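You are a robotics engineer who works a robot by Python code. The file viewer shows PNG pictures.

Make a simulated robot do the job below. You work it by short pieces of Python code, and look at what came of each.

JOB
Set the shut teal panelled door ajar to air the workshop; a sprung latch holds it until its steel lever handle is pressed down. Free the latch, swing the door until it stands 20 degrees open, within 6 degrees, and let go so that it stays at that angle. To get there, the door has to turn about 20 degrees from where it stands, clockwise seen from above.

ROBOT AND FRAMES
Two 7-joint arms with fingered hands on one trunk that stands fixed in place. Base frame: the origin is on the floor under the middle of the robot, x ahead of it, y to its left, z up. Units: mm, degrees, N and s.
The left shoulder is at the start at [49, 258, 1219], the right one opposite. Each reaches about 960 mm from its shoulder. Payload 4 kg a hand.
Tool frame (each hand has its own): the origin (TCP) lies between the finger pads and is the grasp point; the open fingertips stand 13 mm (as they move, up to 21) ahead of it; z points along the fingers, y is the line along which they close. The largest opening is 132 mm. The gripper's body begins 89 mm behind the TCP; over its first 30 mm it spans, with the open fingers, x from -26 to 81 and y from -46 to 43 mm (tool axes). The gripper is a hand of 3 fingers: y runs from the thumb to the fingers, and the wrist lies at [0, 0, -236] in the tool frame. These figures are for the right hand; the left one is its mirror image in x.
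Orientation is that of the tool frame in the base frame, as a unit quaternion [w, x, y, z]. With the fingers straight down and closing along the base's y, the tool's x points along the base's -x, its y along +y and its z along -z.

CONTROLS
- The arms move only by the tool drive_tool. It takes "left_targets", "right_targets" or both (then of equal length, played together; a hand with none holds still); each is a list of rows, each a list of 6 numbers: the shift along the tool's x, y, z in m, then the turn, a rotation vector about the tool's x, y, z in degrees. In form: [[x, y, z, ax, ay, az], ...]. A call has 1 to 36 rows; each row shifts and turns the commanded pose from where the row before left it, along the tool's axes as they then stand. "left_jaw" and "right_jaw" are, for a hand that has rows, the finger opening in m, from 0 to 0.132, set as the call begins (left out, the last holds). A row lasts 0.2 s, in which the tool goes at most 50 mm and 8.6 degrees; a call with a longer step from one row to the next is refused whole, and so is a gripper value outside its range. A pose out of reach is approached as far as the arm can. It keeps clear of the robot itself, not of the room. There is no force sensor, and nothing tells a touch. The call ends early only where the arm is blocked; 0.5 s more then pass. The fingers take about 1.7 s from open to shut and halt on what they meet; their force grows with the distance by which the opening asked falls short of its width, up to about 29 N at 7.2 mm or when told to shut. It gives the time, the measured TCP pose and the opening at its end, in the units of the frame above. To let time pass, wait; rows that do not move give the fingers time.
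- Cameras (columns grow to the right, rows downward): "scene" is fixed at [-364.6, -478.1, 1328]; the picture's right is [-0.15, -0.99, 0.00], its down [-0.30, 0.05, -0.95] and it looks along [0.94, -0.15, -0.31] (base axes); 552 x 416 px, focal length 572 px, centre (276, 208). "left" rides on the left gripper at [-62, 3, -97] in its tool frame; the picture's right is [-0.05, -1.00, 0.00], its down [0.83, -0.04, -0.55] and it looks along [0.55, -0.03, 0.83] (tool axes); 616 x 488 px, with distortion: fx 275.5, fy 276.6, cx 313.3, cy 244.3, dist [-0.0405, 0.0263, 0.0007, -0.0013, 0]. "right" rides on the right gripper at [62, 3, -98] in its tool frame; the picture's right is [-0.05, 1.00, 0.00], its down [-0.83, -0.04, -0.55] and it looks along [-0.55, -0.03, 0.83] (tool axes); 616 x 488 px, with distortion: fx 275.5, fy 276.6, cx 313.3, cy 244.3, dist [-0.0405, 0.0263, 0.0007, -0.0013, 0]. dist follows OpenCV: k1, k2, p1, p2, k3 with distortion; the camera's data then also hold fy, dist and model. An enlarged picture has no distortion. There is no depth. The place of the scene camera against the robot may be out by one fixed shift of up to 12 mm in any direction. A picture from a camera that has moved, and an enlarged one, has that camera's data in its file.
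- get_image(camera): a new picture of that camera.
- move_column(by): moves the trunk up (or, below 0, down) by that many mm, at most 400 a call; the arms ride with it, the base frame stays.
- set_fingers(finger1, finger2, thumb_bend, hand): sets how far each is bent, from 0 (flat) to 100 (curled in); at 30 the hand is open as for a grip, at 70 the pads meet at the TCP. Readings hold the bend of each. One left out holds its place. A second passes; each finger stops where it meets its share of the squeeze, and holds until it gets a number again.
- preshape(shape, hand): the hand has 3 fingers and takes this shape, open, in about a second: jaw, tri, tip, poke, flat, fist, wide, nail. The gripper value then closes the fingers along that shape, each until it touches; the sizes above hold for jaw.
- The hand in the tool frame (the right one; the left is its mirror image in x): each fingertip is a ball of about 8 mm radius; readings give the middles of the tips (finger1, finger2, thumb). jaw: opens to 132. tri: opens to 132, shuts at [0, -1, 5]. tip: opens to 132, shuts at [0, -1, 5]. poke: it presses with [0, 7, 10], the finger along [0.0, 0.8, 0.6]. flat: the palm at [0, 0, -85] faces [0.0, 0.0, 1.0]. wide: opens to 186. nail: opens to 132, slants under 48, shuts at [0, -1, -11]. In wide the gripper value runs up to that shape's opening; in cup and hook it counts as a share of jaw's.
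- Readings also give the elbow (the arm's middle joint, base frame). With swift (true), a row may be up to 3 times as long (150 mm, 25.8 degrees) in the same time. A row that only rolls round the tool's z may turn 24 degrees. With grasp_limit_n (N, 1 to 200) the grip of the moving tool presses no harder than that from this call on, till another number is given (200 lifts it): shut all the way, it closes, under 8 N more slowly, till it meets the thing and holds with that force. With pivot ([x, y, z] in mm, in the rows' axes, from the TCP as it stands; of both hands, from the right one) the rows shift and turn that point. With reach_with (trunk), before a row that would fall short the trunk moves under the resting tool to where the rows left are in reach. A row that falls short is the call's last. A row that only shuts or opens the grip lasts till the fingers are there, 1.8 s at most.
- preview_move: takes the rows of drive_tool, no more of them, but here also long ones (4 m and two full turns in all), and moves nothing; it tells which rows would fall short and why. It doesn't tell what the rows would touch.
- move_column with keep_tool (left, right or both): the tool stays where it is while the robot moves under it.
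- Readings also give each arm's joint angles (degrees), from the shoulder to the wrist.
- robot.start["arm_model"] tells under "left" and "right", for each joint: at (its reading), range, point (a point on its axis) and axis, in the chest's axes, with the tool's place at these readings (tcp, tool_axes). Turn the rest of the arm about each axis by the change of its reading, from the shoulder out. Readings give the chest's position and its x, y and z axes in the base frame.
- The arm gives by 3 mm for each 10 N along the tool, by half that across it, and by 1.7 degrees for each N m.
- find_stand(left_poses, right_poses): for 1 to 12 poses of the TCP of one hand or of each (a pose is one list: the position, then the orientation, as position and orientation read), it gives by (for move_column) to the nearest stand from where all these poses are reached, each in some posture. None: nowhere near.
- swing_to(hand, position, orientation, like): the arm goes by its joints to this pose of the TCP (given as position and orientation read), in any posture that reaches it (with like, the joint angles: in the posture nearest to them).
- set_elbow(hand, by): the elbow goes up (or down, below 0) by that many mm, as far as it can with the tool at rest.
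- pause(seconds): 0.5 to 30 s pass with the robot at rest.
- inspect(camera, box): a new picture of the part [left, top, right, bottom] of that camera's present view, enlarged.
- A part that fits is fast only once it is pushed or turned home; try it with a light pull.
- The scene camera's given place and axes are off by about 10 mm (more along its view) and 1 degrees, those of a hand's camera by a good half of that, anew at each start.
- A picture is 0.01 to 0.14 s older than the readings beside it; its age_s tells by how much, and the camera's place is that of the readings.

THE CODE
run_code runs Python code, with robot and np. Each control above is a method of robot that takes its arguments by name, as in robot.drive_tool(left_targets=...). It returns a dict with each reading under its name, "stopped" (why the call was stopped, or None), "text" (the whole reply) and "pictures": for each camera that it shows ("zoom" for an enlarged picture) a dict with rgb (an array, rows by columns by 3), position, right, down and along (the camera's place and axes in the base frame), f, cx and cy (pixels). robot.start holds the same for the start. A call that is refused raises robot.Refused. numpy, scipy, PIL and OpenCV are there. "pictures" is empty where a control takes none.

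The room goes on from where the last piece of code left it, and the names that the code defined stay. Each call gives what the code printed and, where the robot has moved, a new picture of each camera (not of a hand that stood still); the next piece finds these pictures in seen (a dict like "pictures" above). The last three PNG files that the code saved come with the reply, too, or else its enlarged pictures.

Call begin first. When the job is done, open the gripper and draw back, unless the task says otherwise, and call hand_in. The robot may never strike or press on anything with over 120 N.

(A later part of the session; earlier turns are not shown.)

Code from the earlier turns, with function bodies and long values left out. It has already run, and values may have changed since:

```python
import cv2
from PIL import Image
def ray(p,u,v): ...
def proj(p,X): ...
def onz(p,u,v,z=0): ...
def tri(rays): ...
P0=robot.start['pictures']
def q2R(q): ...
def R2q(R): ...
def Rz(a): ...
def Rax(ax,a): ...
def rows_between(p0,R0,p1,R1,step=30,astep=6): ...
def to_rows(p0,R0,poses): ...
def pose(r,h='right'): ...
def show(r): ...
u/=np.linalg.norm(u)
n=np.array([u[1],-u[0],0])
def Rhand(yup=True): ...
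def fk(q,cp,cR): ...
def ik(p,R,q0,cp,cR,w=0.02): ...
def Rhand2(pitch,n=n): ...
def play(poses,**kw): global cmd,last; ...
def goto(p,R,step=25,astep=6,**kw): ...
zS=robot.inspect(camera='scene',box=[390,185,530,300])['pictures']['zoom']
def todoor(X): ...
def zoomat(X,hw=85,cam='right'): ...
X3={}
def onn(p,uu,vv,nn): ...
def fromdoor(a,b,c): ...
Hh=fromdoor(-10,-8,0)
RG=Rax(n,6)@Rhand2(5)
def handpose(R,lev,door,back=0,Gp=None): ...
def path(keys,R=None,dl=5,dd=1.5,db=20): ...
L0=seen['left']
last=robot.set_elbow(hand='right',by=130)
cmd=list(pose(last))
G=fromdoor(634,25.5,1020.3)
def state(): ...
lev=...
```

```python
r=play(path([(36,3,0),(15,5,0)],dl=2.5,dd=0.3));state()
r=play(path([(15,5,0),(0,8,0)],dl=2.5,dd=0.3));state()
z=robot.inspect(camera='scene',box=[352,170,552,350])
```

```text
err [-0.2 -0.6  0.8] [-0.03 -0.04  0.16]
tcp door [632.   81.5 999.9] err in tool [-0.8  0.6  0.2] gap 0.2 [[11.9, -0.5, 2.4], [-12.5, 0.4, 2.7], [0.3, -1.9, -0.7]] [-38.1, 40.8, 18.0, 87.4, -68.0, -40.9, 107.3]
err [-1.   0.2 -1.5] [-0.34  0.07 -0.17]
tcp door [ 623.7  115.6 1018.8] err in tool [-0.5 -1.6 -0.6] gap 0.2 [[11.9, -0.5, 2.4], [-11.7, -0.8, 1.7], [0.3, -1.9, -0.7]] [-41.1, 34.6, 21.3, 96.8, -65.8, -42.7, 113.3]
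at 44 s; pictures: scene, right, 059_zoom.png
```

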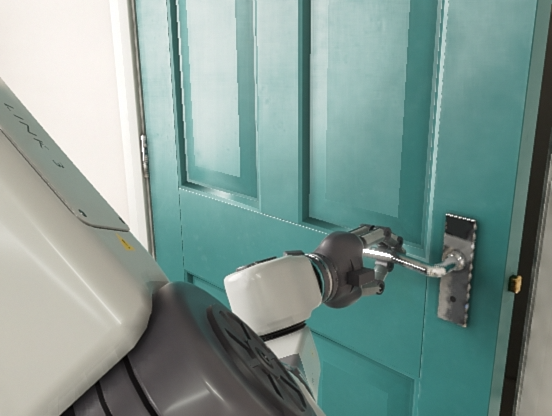

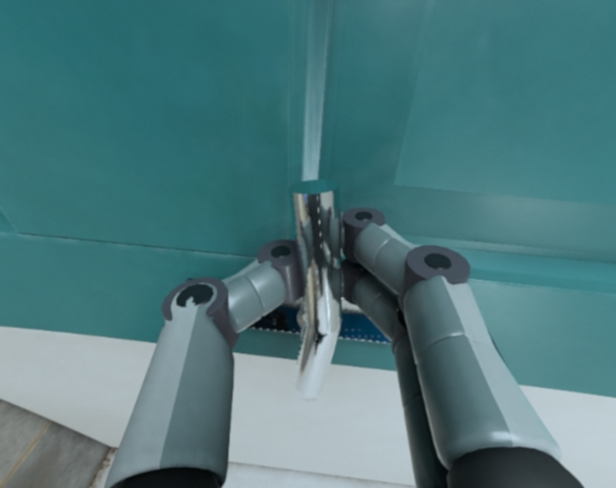

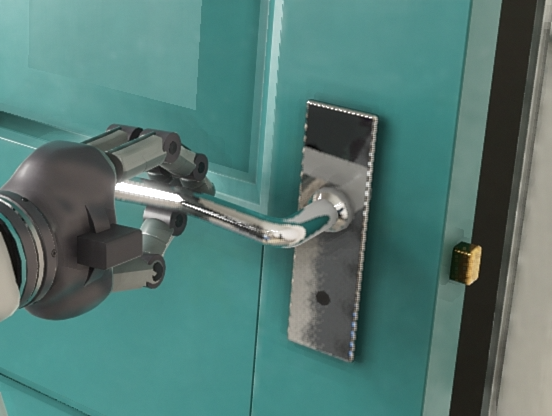

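```python
r=play(path([(0,8,0),(0,15,0)],dd=0.35));state();show(r)
# scene calibration: pixel offset at the shut door
plate0=np.array([proj(P0['scene'],zS['position']+ray(zS,*a)[1]*1000)[0] for a in [(349,35),(455,50),(315,375),(414,398)]])
PL=np.array([X3[k] for k in ('pl_top_h','pl_top_l','pl_bot_h','pl_bot_l')])
off=(plate0-proj(P0['scene'],PL)).mean(0);print(off)
for a in (0,8,10,12,14,15,16,18,20,22):
    X=(PL-Hh)@Rz(-a).T+Hh; print(a,(proj(P0['scene'],X)+off).round(0).tolist())
z=robot.inspect(camera='scene',box=[300,190,520,390])['pictures']['zoom']
```

```text
err [-1.7  0.4 -1.2] [-0.14 -0.02  0.22]
tcp door [ 604.3  192.5 1019.1] err in tool [-1.1 -1.4 -1.1] gap 0.2 [[12.2, -1.5, 3.1], [-11.7, -0.8, 1.7], [0.3, -1.9, -0.7]] [-42.9, 25.8, 16.7, 107.6, -66.5, -55.0, 105.6]
stopped None
time 48.2
right_position [300.5, -675.2, 1019.1]
right_orientation [0.663, 0.703, 0.218, 0.134]
right_finger_gap 0.2
right_bend [74.0, 74.0, 74.0]
right_fingertips [[12.2, -1.5, 3.1], [-11.7, -0.8, 1.7], [0.3, -1.9, -0.7]]
right_joint angles [-42.9, 25.8, 16.7, 107.6, -66.5, -55.0, 105.6]
right_elbow [-173.9, -413.5, 1134.0]
chest position [-24.6, -2.5, 1374.4]
trunk travel left (down, up) [-400.0, 62.0]
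[ 4.381 -5.866]
0 [[482.0, 196.0], [509.0, 201.0], [471.0, 286.0], [497.0, 293.0]]
8 [[453.0, 213.0], [480.0, 220.0], [443.0, 310.0], [469.0, 320.0]]
10 [[443.0, 217.0], [470.0, 225.0], [434.0, 316.0], [459.0, 327.0]]
12 [[433.0, 222.0], [459.0, 230.0], [424.0, 323.0], [449.0, 334.0]]
14 [[421.0, 226.0], [447.0, 235.0], [412.0, 329.0], [437.0, 341.0]]
15 [[415.0, 228.0], [441.0, 237.0], [406.0, 332.0], [431.0, 344.0]]
16 [[408.0, 231.0], [434.0, 240.0], [400.0, 335.0], [424.0, 348.0]]
18 [[394.0, 235.0], [419.0, 245.0], [387.0, 341.0], [410.0, 355.0]]
20 [[379.0, 239.0], [403.0, 250.0], [373.0, 347.0], [395.0, 362.0]]
22 [[363.0, 244.0], [386.0, 255.0], [358.0, 353.0], [379.0, 369.0]]
at 48 s; pictures: scene, right, 062_zoom.png
```

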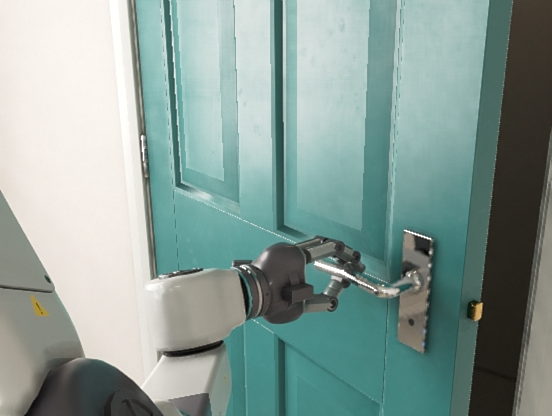

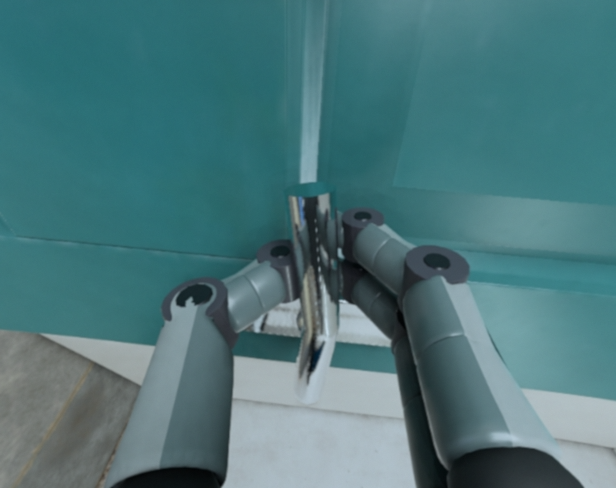

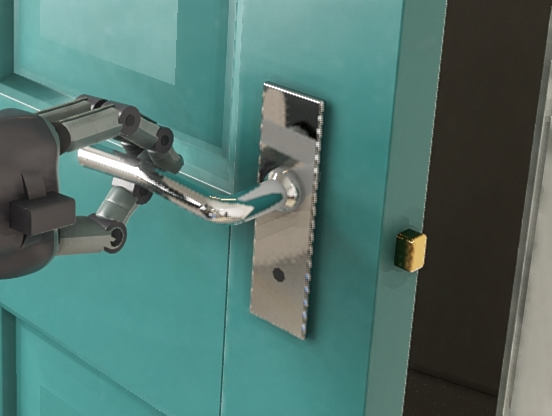

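```python
r=play(path([(0,15,0),(0,18,0)],dd=0.3)+path([(0,18,0),(0,18.9,0)],dd=0.15));state()
last=robot.pause(seconds=1)
r=play([(cmd[0],cmd[1])]*7,right_jaw=0.06);state()
z=robot.inspect(camera='scene',box=[270,200,490,400])['pictures']['zoom']
```

```text
err [-0.9 -1.7  0.3] [-0.16 -0.31  0.11]
tcp door [ 590.2  231.7 1020.6] err in tool [-1.5  0.2  1.2] gap 0.2 [[12.2, -1.5, 3.1], [-11.7, -0.8, 1.7], [-0.3, -1.3, -0.3]] [-42.7, 21.3, 13.0, 111.5, -69.0, -61.7, 102.6]
err [-0.6  0.6  1.3] [-0.16 -0.31  0.11]
tcp door [ 588.4  233.1 1021.6] err in tool [-0.4  1.2 -0.9] gap 59.3 [[12.3, 38.2, 4.2], [-11.8, 37.6, 4.7], [0.1, -38.8, 3.9]] [-42.7, 21.3, 13.0, 111.6, -69.0, -61.7, 102.5]
at 55 s; pictures: scene, right, 067_zoom.png
```

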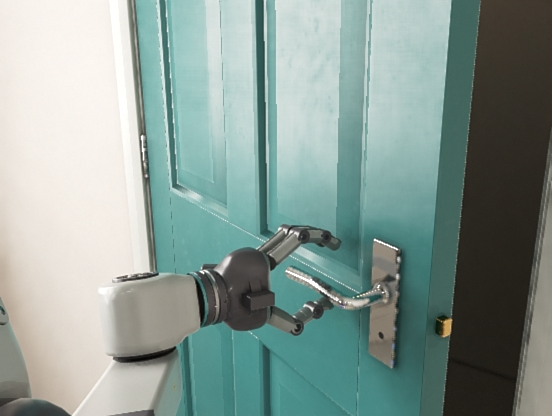

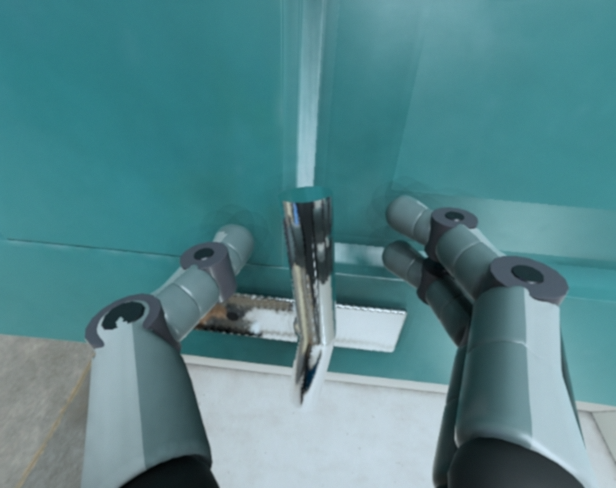

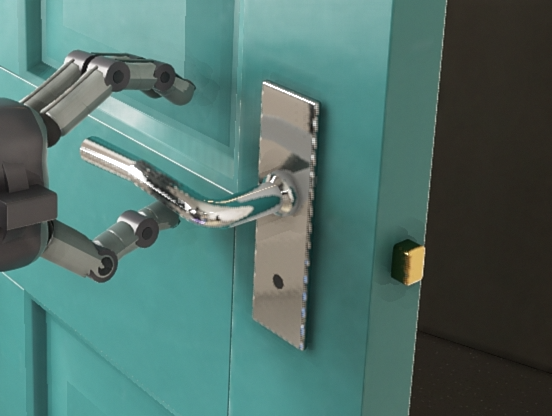

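```python
n2=Rz(-20)@n;u2=Rz(-20)@u
p1=cmd[0]+n2*80
ps=rows_between(cmd[0],cmd[1],p1,cmd[1],10,5)
t=robot.preview_move(right_targets=to_rows(cmd[0],cmd[1],ps))['text'];print(t)
if 'every row is in reach' in t:
    r=play(ps);show(r)
for dp,yaw in [(n2*60,0),(n2*60-u2*60,20),(n2*70-u2*120,35)]:
    ps=rows_between(cmd[0],cmd[1],cmd[0]+dp,Rz(yaw)@cmd[1],20,5)
    print(dp,yaw,robot.preview_move(right_targets=to_rows(cmd[0],cmd[1],ps))['text'])
```

```text
every row is in reach
right fingertips at the last pose, as now bent (base frame): [[269.0, -562.0, 1056.0], [247.0, -573.0, 1058.0], [248.0, -564.0, 981.0]]
err [1.  0.2 2.3] [-0.16 -0.31  0.11]
stopped None
time 57.2
right_position [252.4, -562.4, 1022.6]
right_orientation [0.668, 0.71, 0.193, 0.109]
right_finger_gap 59.3
right_bend [52.0, 52.0, 52.0]
right_fingertips [[12.3, 38.2, 4.2], [-11.8, 37.6, 4.7], [0.1, -38.8, 3.9]]
right_joint angles [-47.9, 15.6, 6.6, 118.3, -77.0, -67.0, 103.3]
right_elbow [-209.5, -352.4, 1133.9]
chest position [-24.3, -1.1, 1373.7]
trunk travel left (down, up) [-400.0, 62.0]
[-24.585  54.732   0.   ] 0 every row is in reach
right fingertips at the last pose, as now bent (base frame): [[245.0, -508.0, 1056.0], [223.0, -518.0, 1058.0], [224.0, -509.0, 981.0]]
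[30.146 79.317  0.   ] 20 every row is in reach
right fingertips at the last pose, as now bent (base frame): [[299.0, -477.0, 1056.0], [282.0, -494.0, 1058.0], [279.0, -486.0, 981.0]]
[ 80.78  113.025   0.   ] 35 every row is in reach
right fingertips at the last pose, as now bent (base frame): [[348.0, -440.0, 1056.0], [336.0, -460.0, 1059.0], [331.0, -453.0, 981.0]]
at 57 s; pictures: scene, right
```

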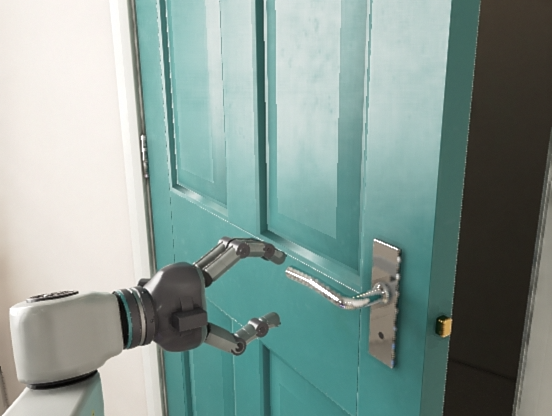

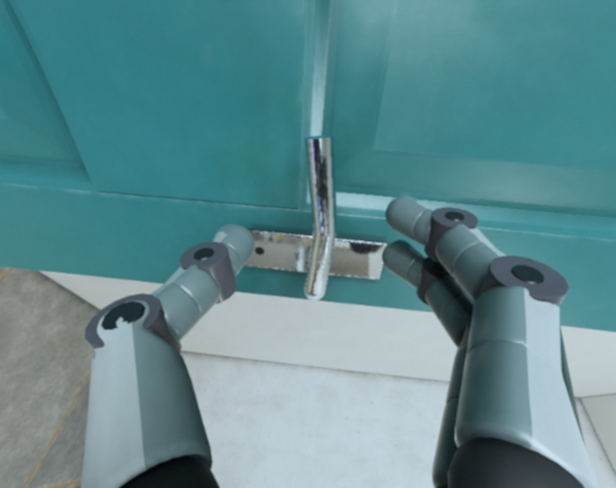

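```python
S1=seen['scene']
r=goto(cmd[0]+n2*70-u2*50,Rz(15)@cmd[1],15,4,right_jaw=0.132);show(r)
last=robot.pause(seconds=10)
S2=robot.get_image(camera='scene')['pictures']['scene']
L1=robot.get_image(camera='left')['pictures']['left']
R1=robot.get_image(camera='right')['pictures']['right']
g=lambda p:cv2.cvtColor(p['rgb'],cv2.COLOR_RGB2GRAY).astype(np.float32)[200:400,360:500]
print('shift of the door in the scene picture',cv2.phaseCorrelate(g(S1),g(S2)))
def floorline(p):
    im=p['rgb'].astype(int); m=(im[...,1]-im[...,0]>25)&(im[...,2]-im[...,0]>20)
    m=cv2.morphologyEx(m.astype(np.uint8),cv2.MORPH_OPEN,np.ones((3,3)))
    pts=[]
    for v in range(2,110,4):
        xs=np.nonzero(m[v,340:])[0]
        if len(xs): pts.append(onz(p,340+xs[0],v,8)[:2])
    pts=np.array(pts);d=np.linalg.svd(pts-pts.mean(0))[2][0]
    return np.degrees(np.arctan(d[1]/d[0])),pts[[0,-1]]
print('shut',floorline(L0));print('now',floorline(L1))
for nm,p,a in (('fs',S2,20.4),('fr',R1,20.4)):
    im=cv2.resize(p['rgb'],None,fx=2,fy=2,interpolation=cv2.INTER_CUBIC)
    for X in (np.array(list(X3.values()))-Hh)@Rz(-a).T+Hh:
        c=(proj(p,X)[0]+(off if nm=='fs' else 0))*2+.5; cv2.circle(im,(int(c[0]),int(c[1])),4,(255,0,0),1)
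    Image.fromarray(im).save(nm+'.png')
Image.fromarray(L1['rgb']).save('fl.png')
```

```text
err [ 2.   1.6 -0.8] [ 0.33 -0.42  0.02]
stopped None
time 58.8
right_position [270.3, -476.7, 1019.5]
right_orientation [0.646, 0.682, 0.285, 0.193]
right_finger_gap 131.8
right_bend [29.0, 29.0, 25.0]
right_fingertips [[12.1, 74.3, 5.1], [-12.2, 75.1, 5.3], [-0.5, -76.3, 4.7]]
right_joint angles [-53.5, 19.6, -1.5, 121.9, -85.4, -63.3, 108.0]
right_elbow [-226.4, -372.0, 1160.4]
chest position [-24.3, -1.2, 1373.7]
trunk travel left (down, up) [-400.0, 62.0]
shift of the door in the scene picture ((0.018629307614517643, 0.004343423911009836), 0.9402317851119572)
shut (np.float64(45.48748049539241), array([[ 767.056, -490.763],
       [ 412.726, -852.731]]))
now (np.float64(24.87799467404916), array([[ 763.921, -437.964],
       [ 397.462, -608.002]]))
at 69 s; pictures: scene, right, fs.png, fr.png, fl.png
```

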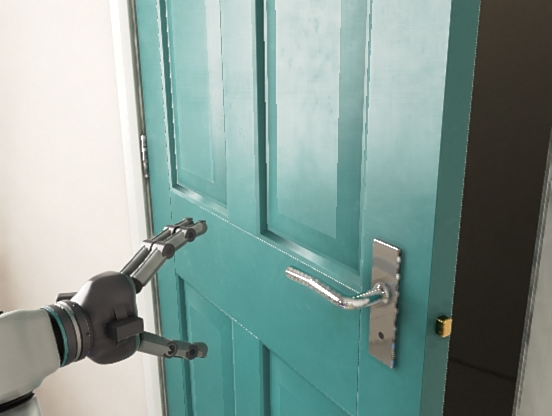

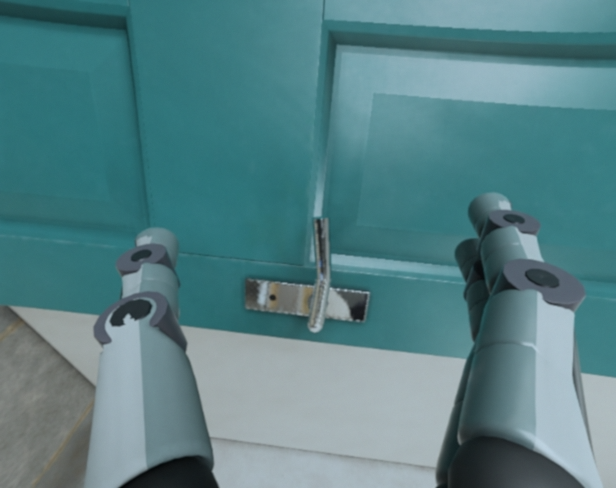

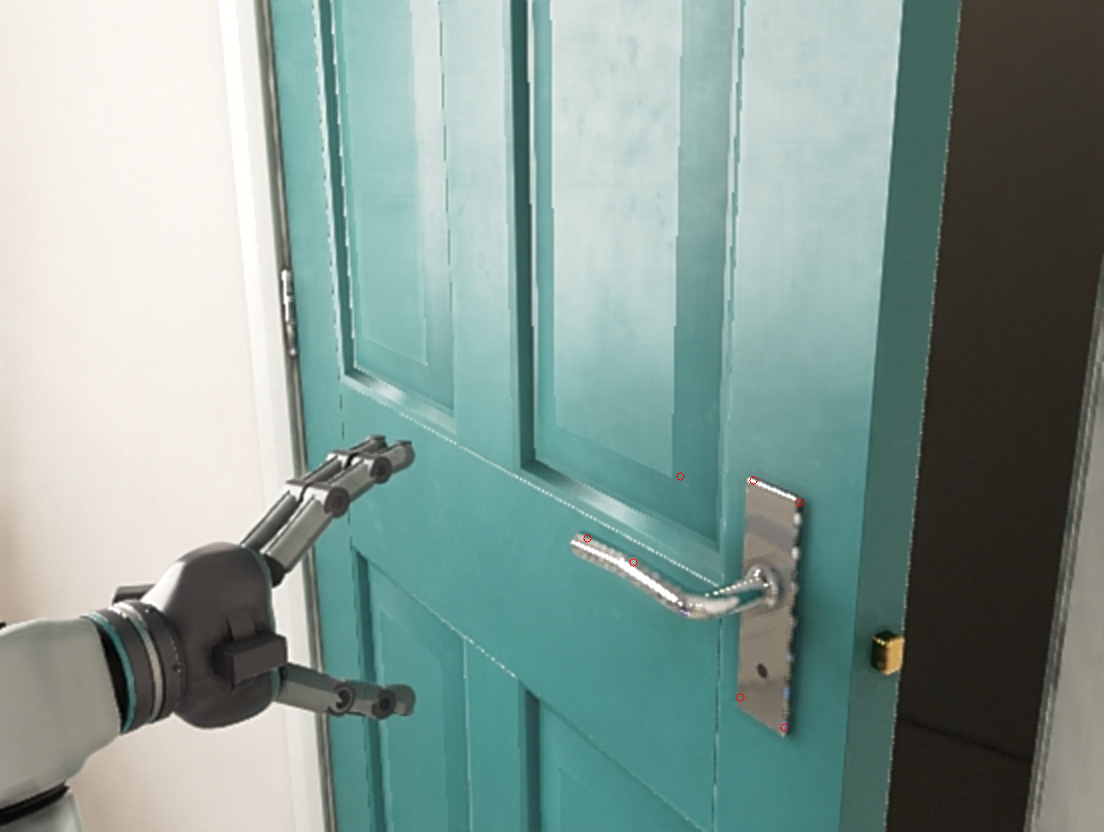

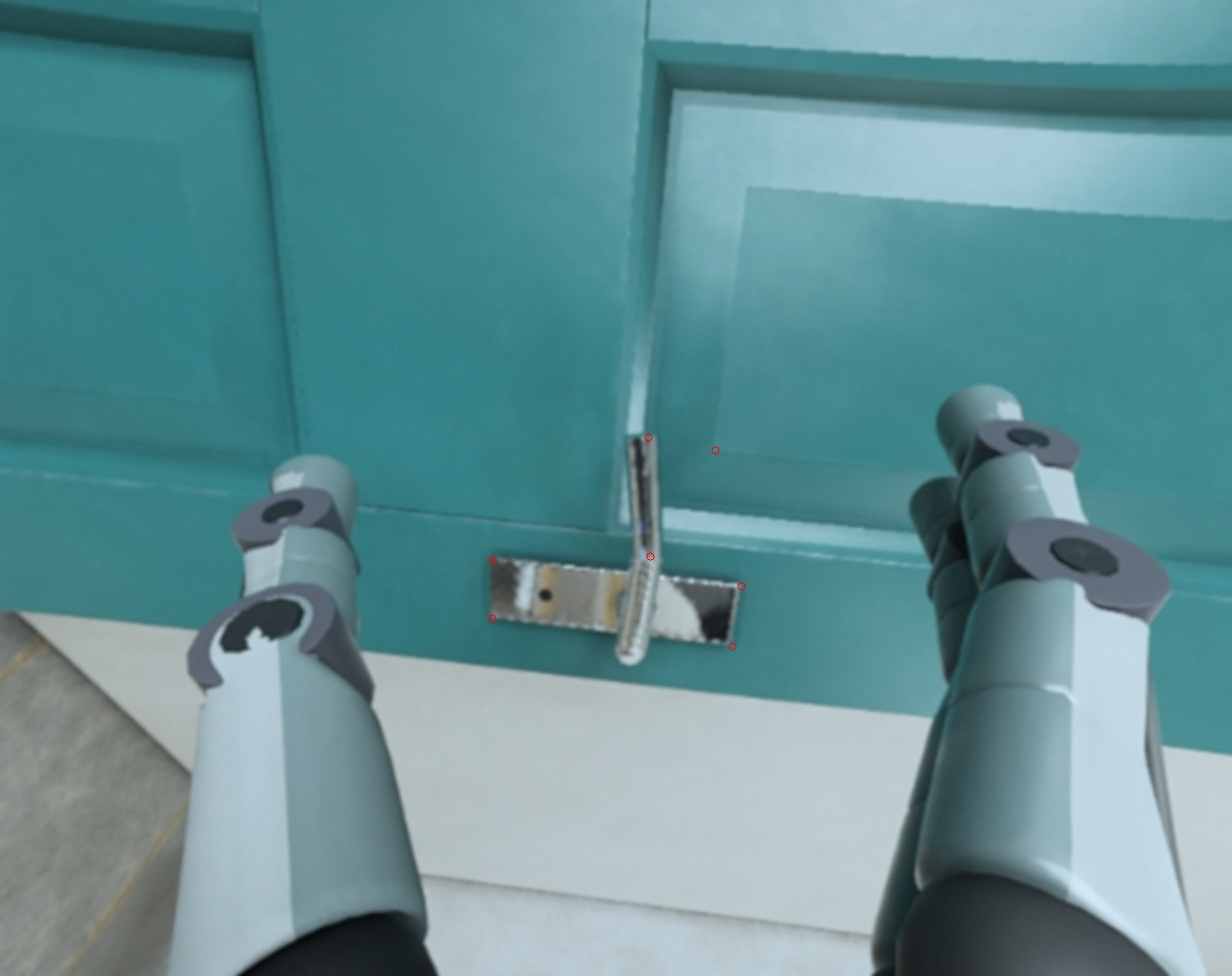

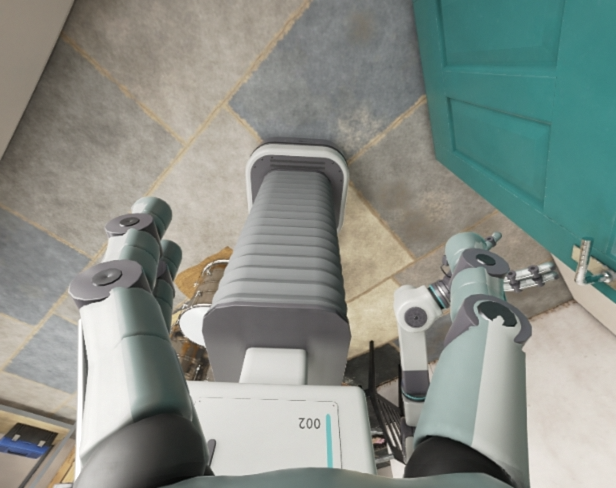

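Request:
hand_in()

```text
Handed in.
```

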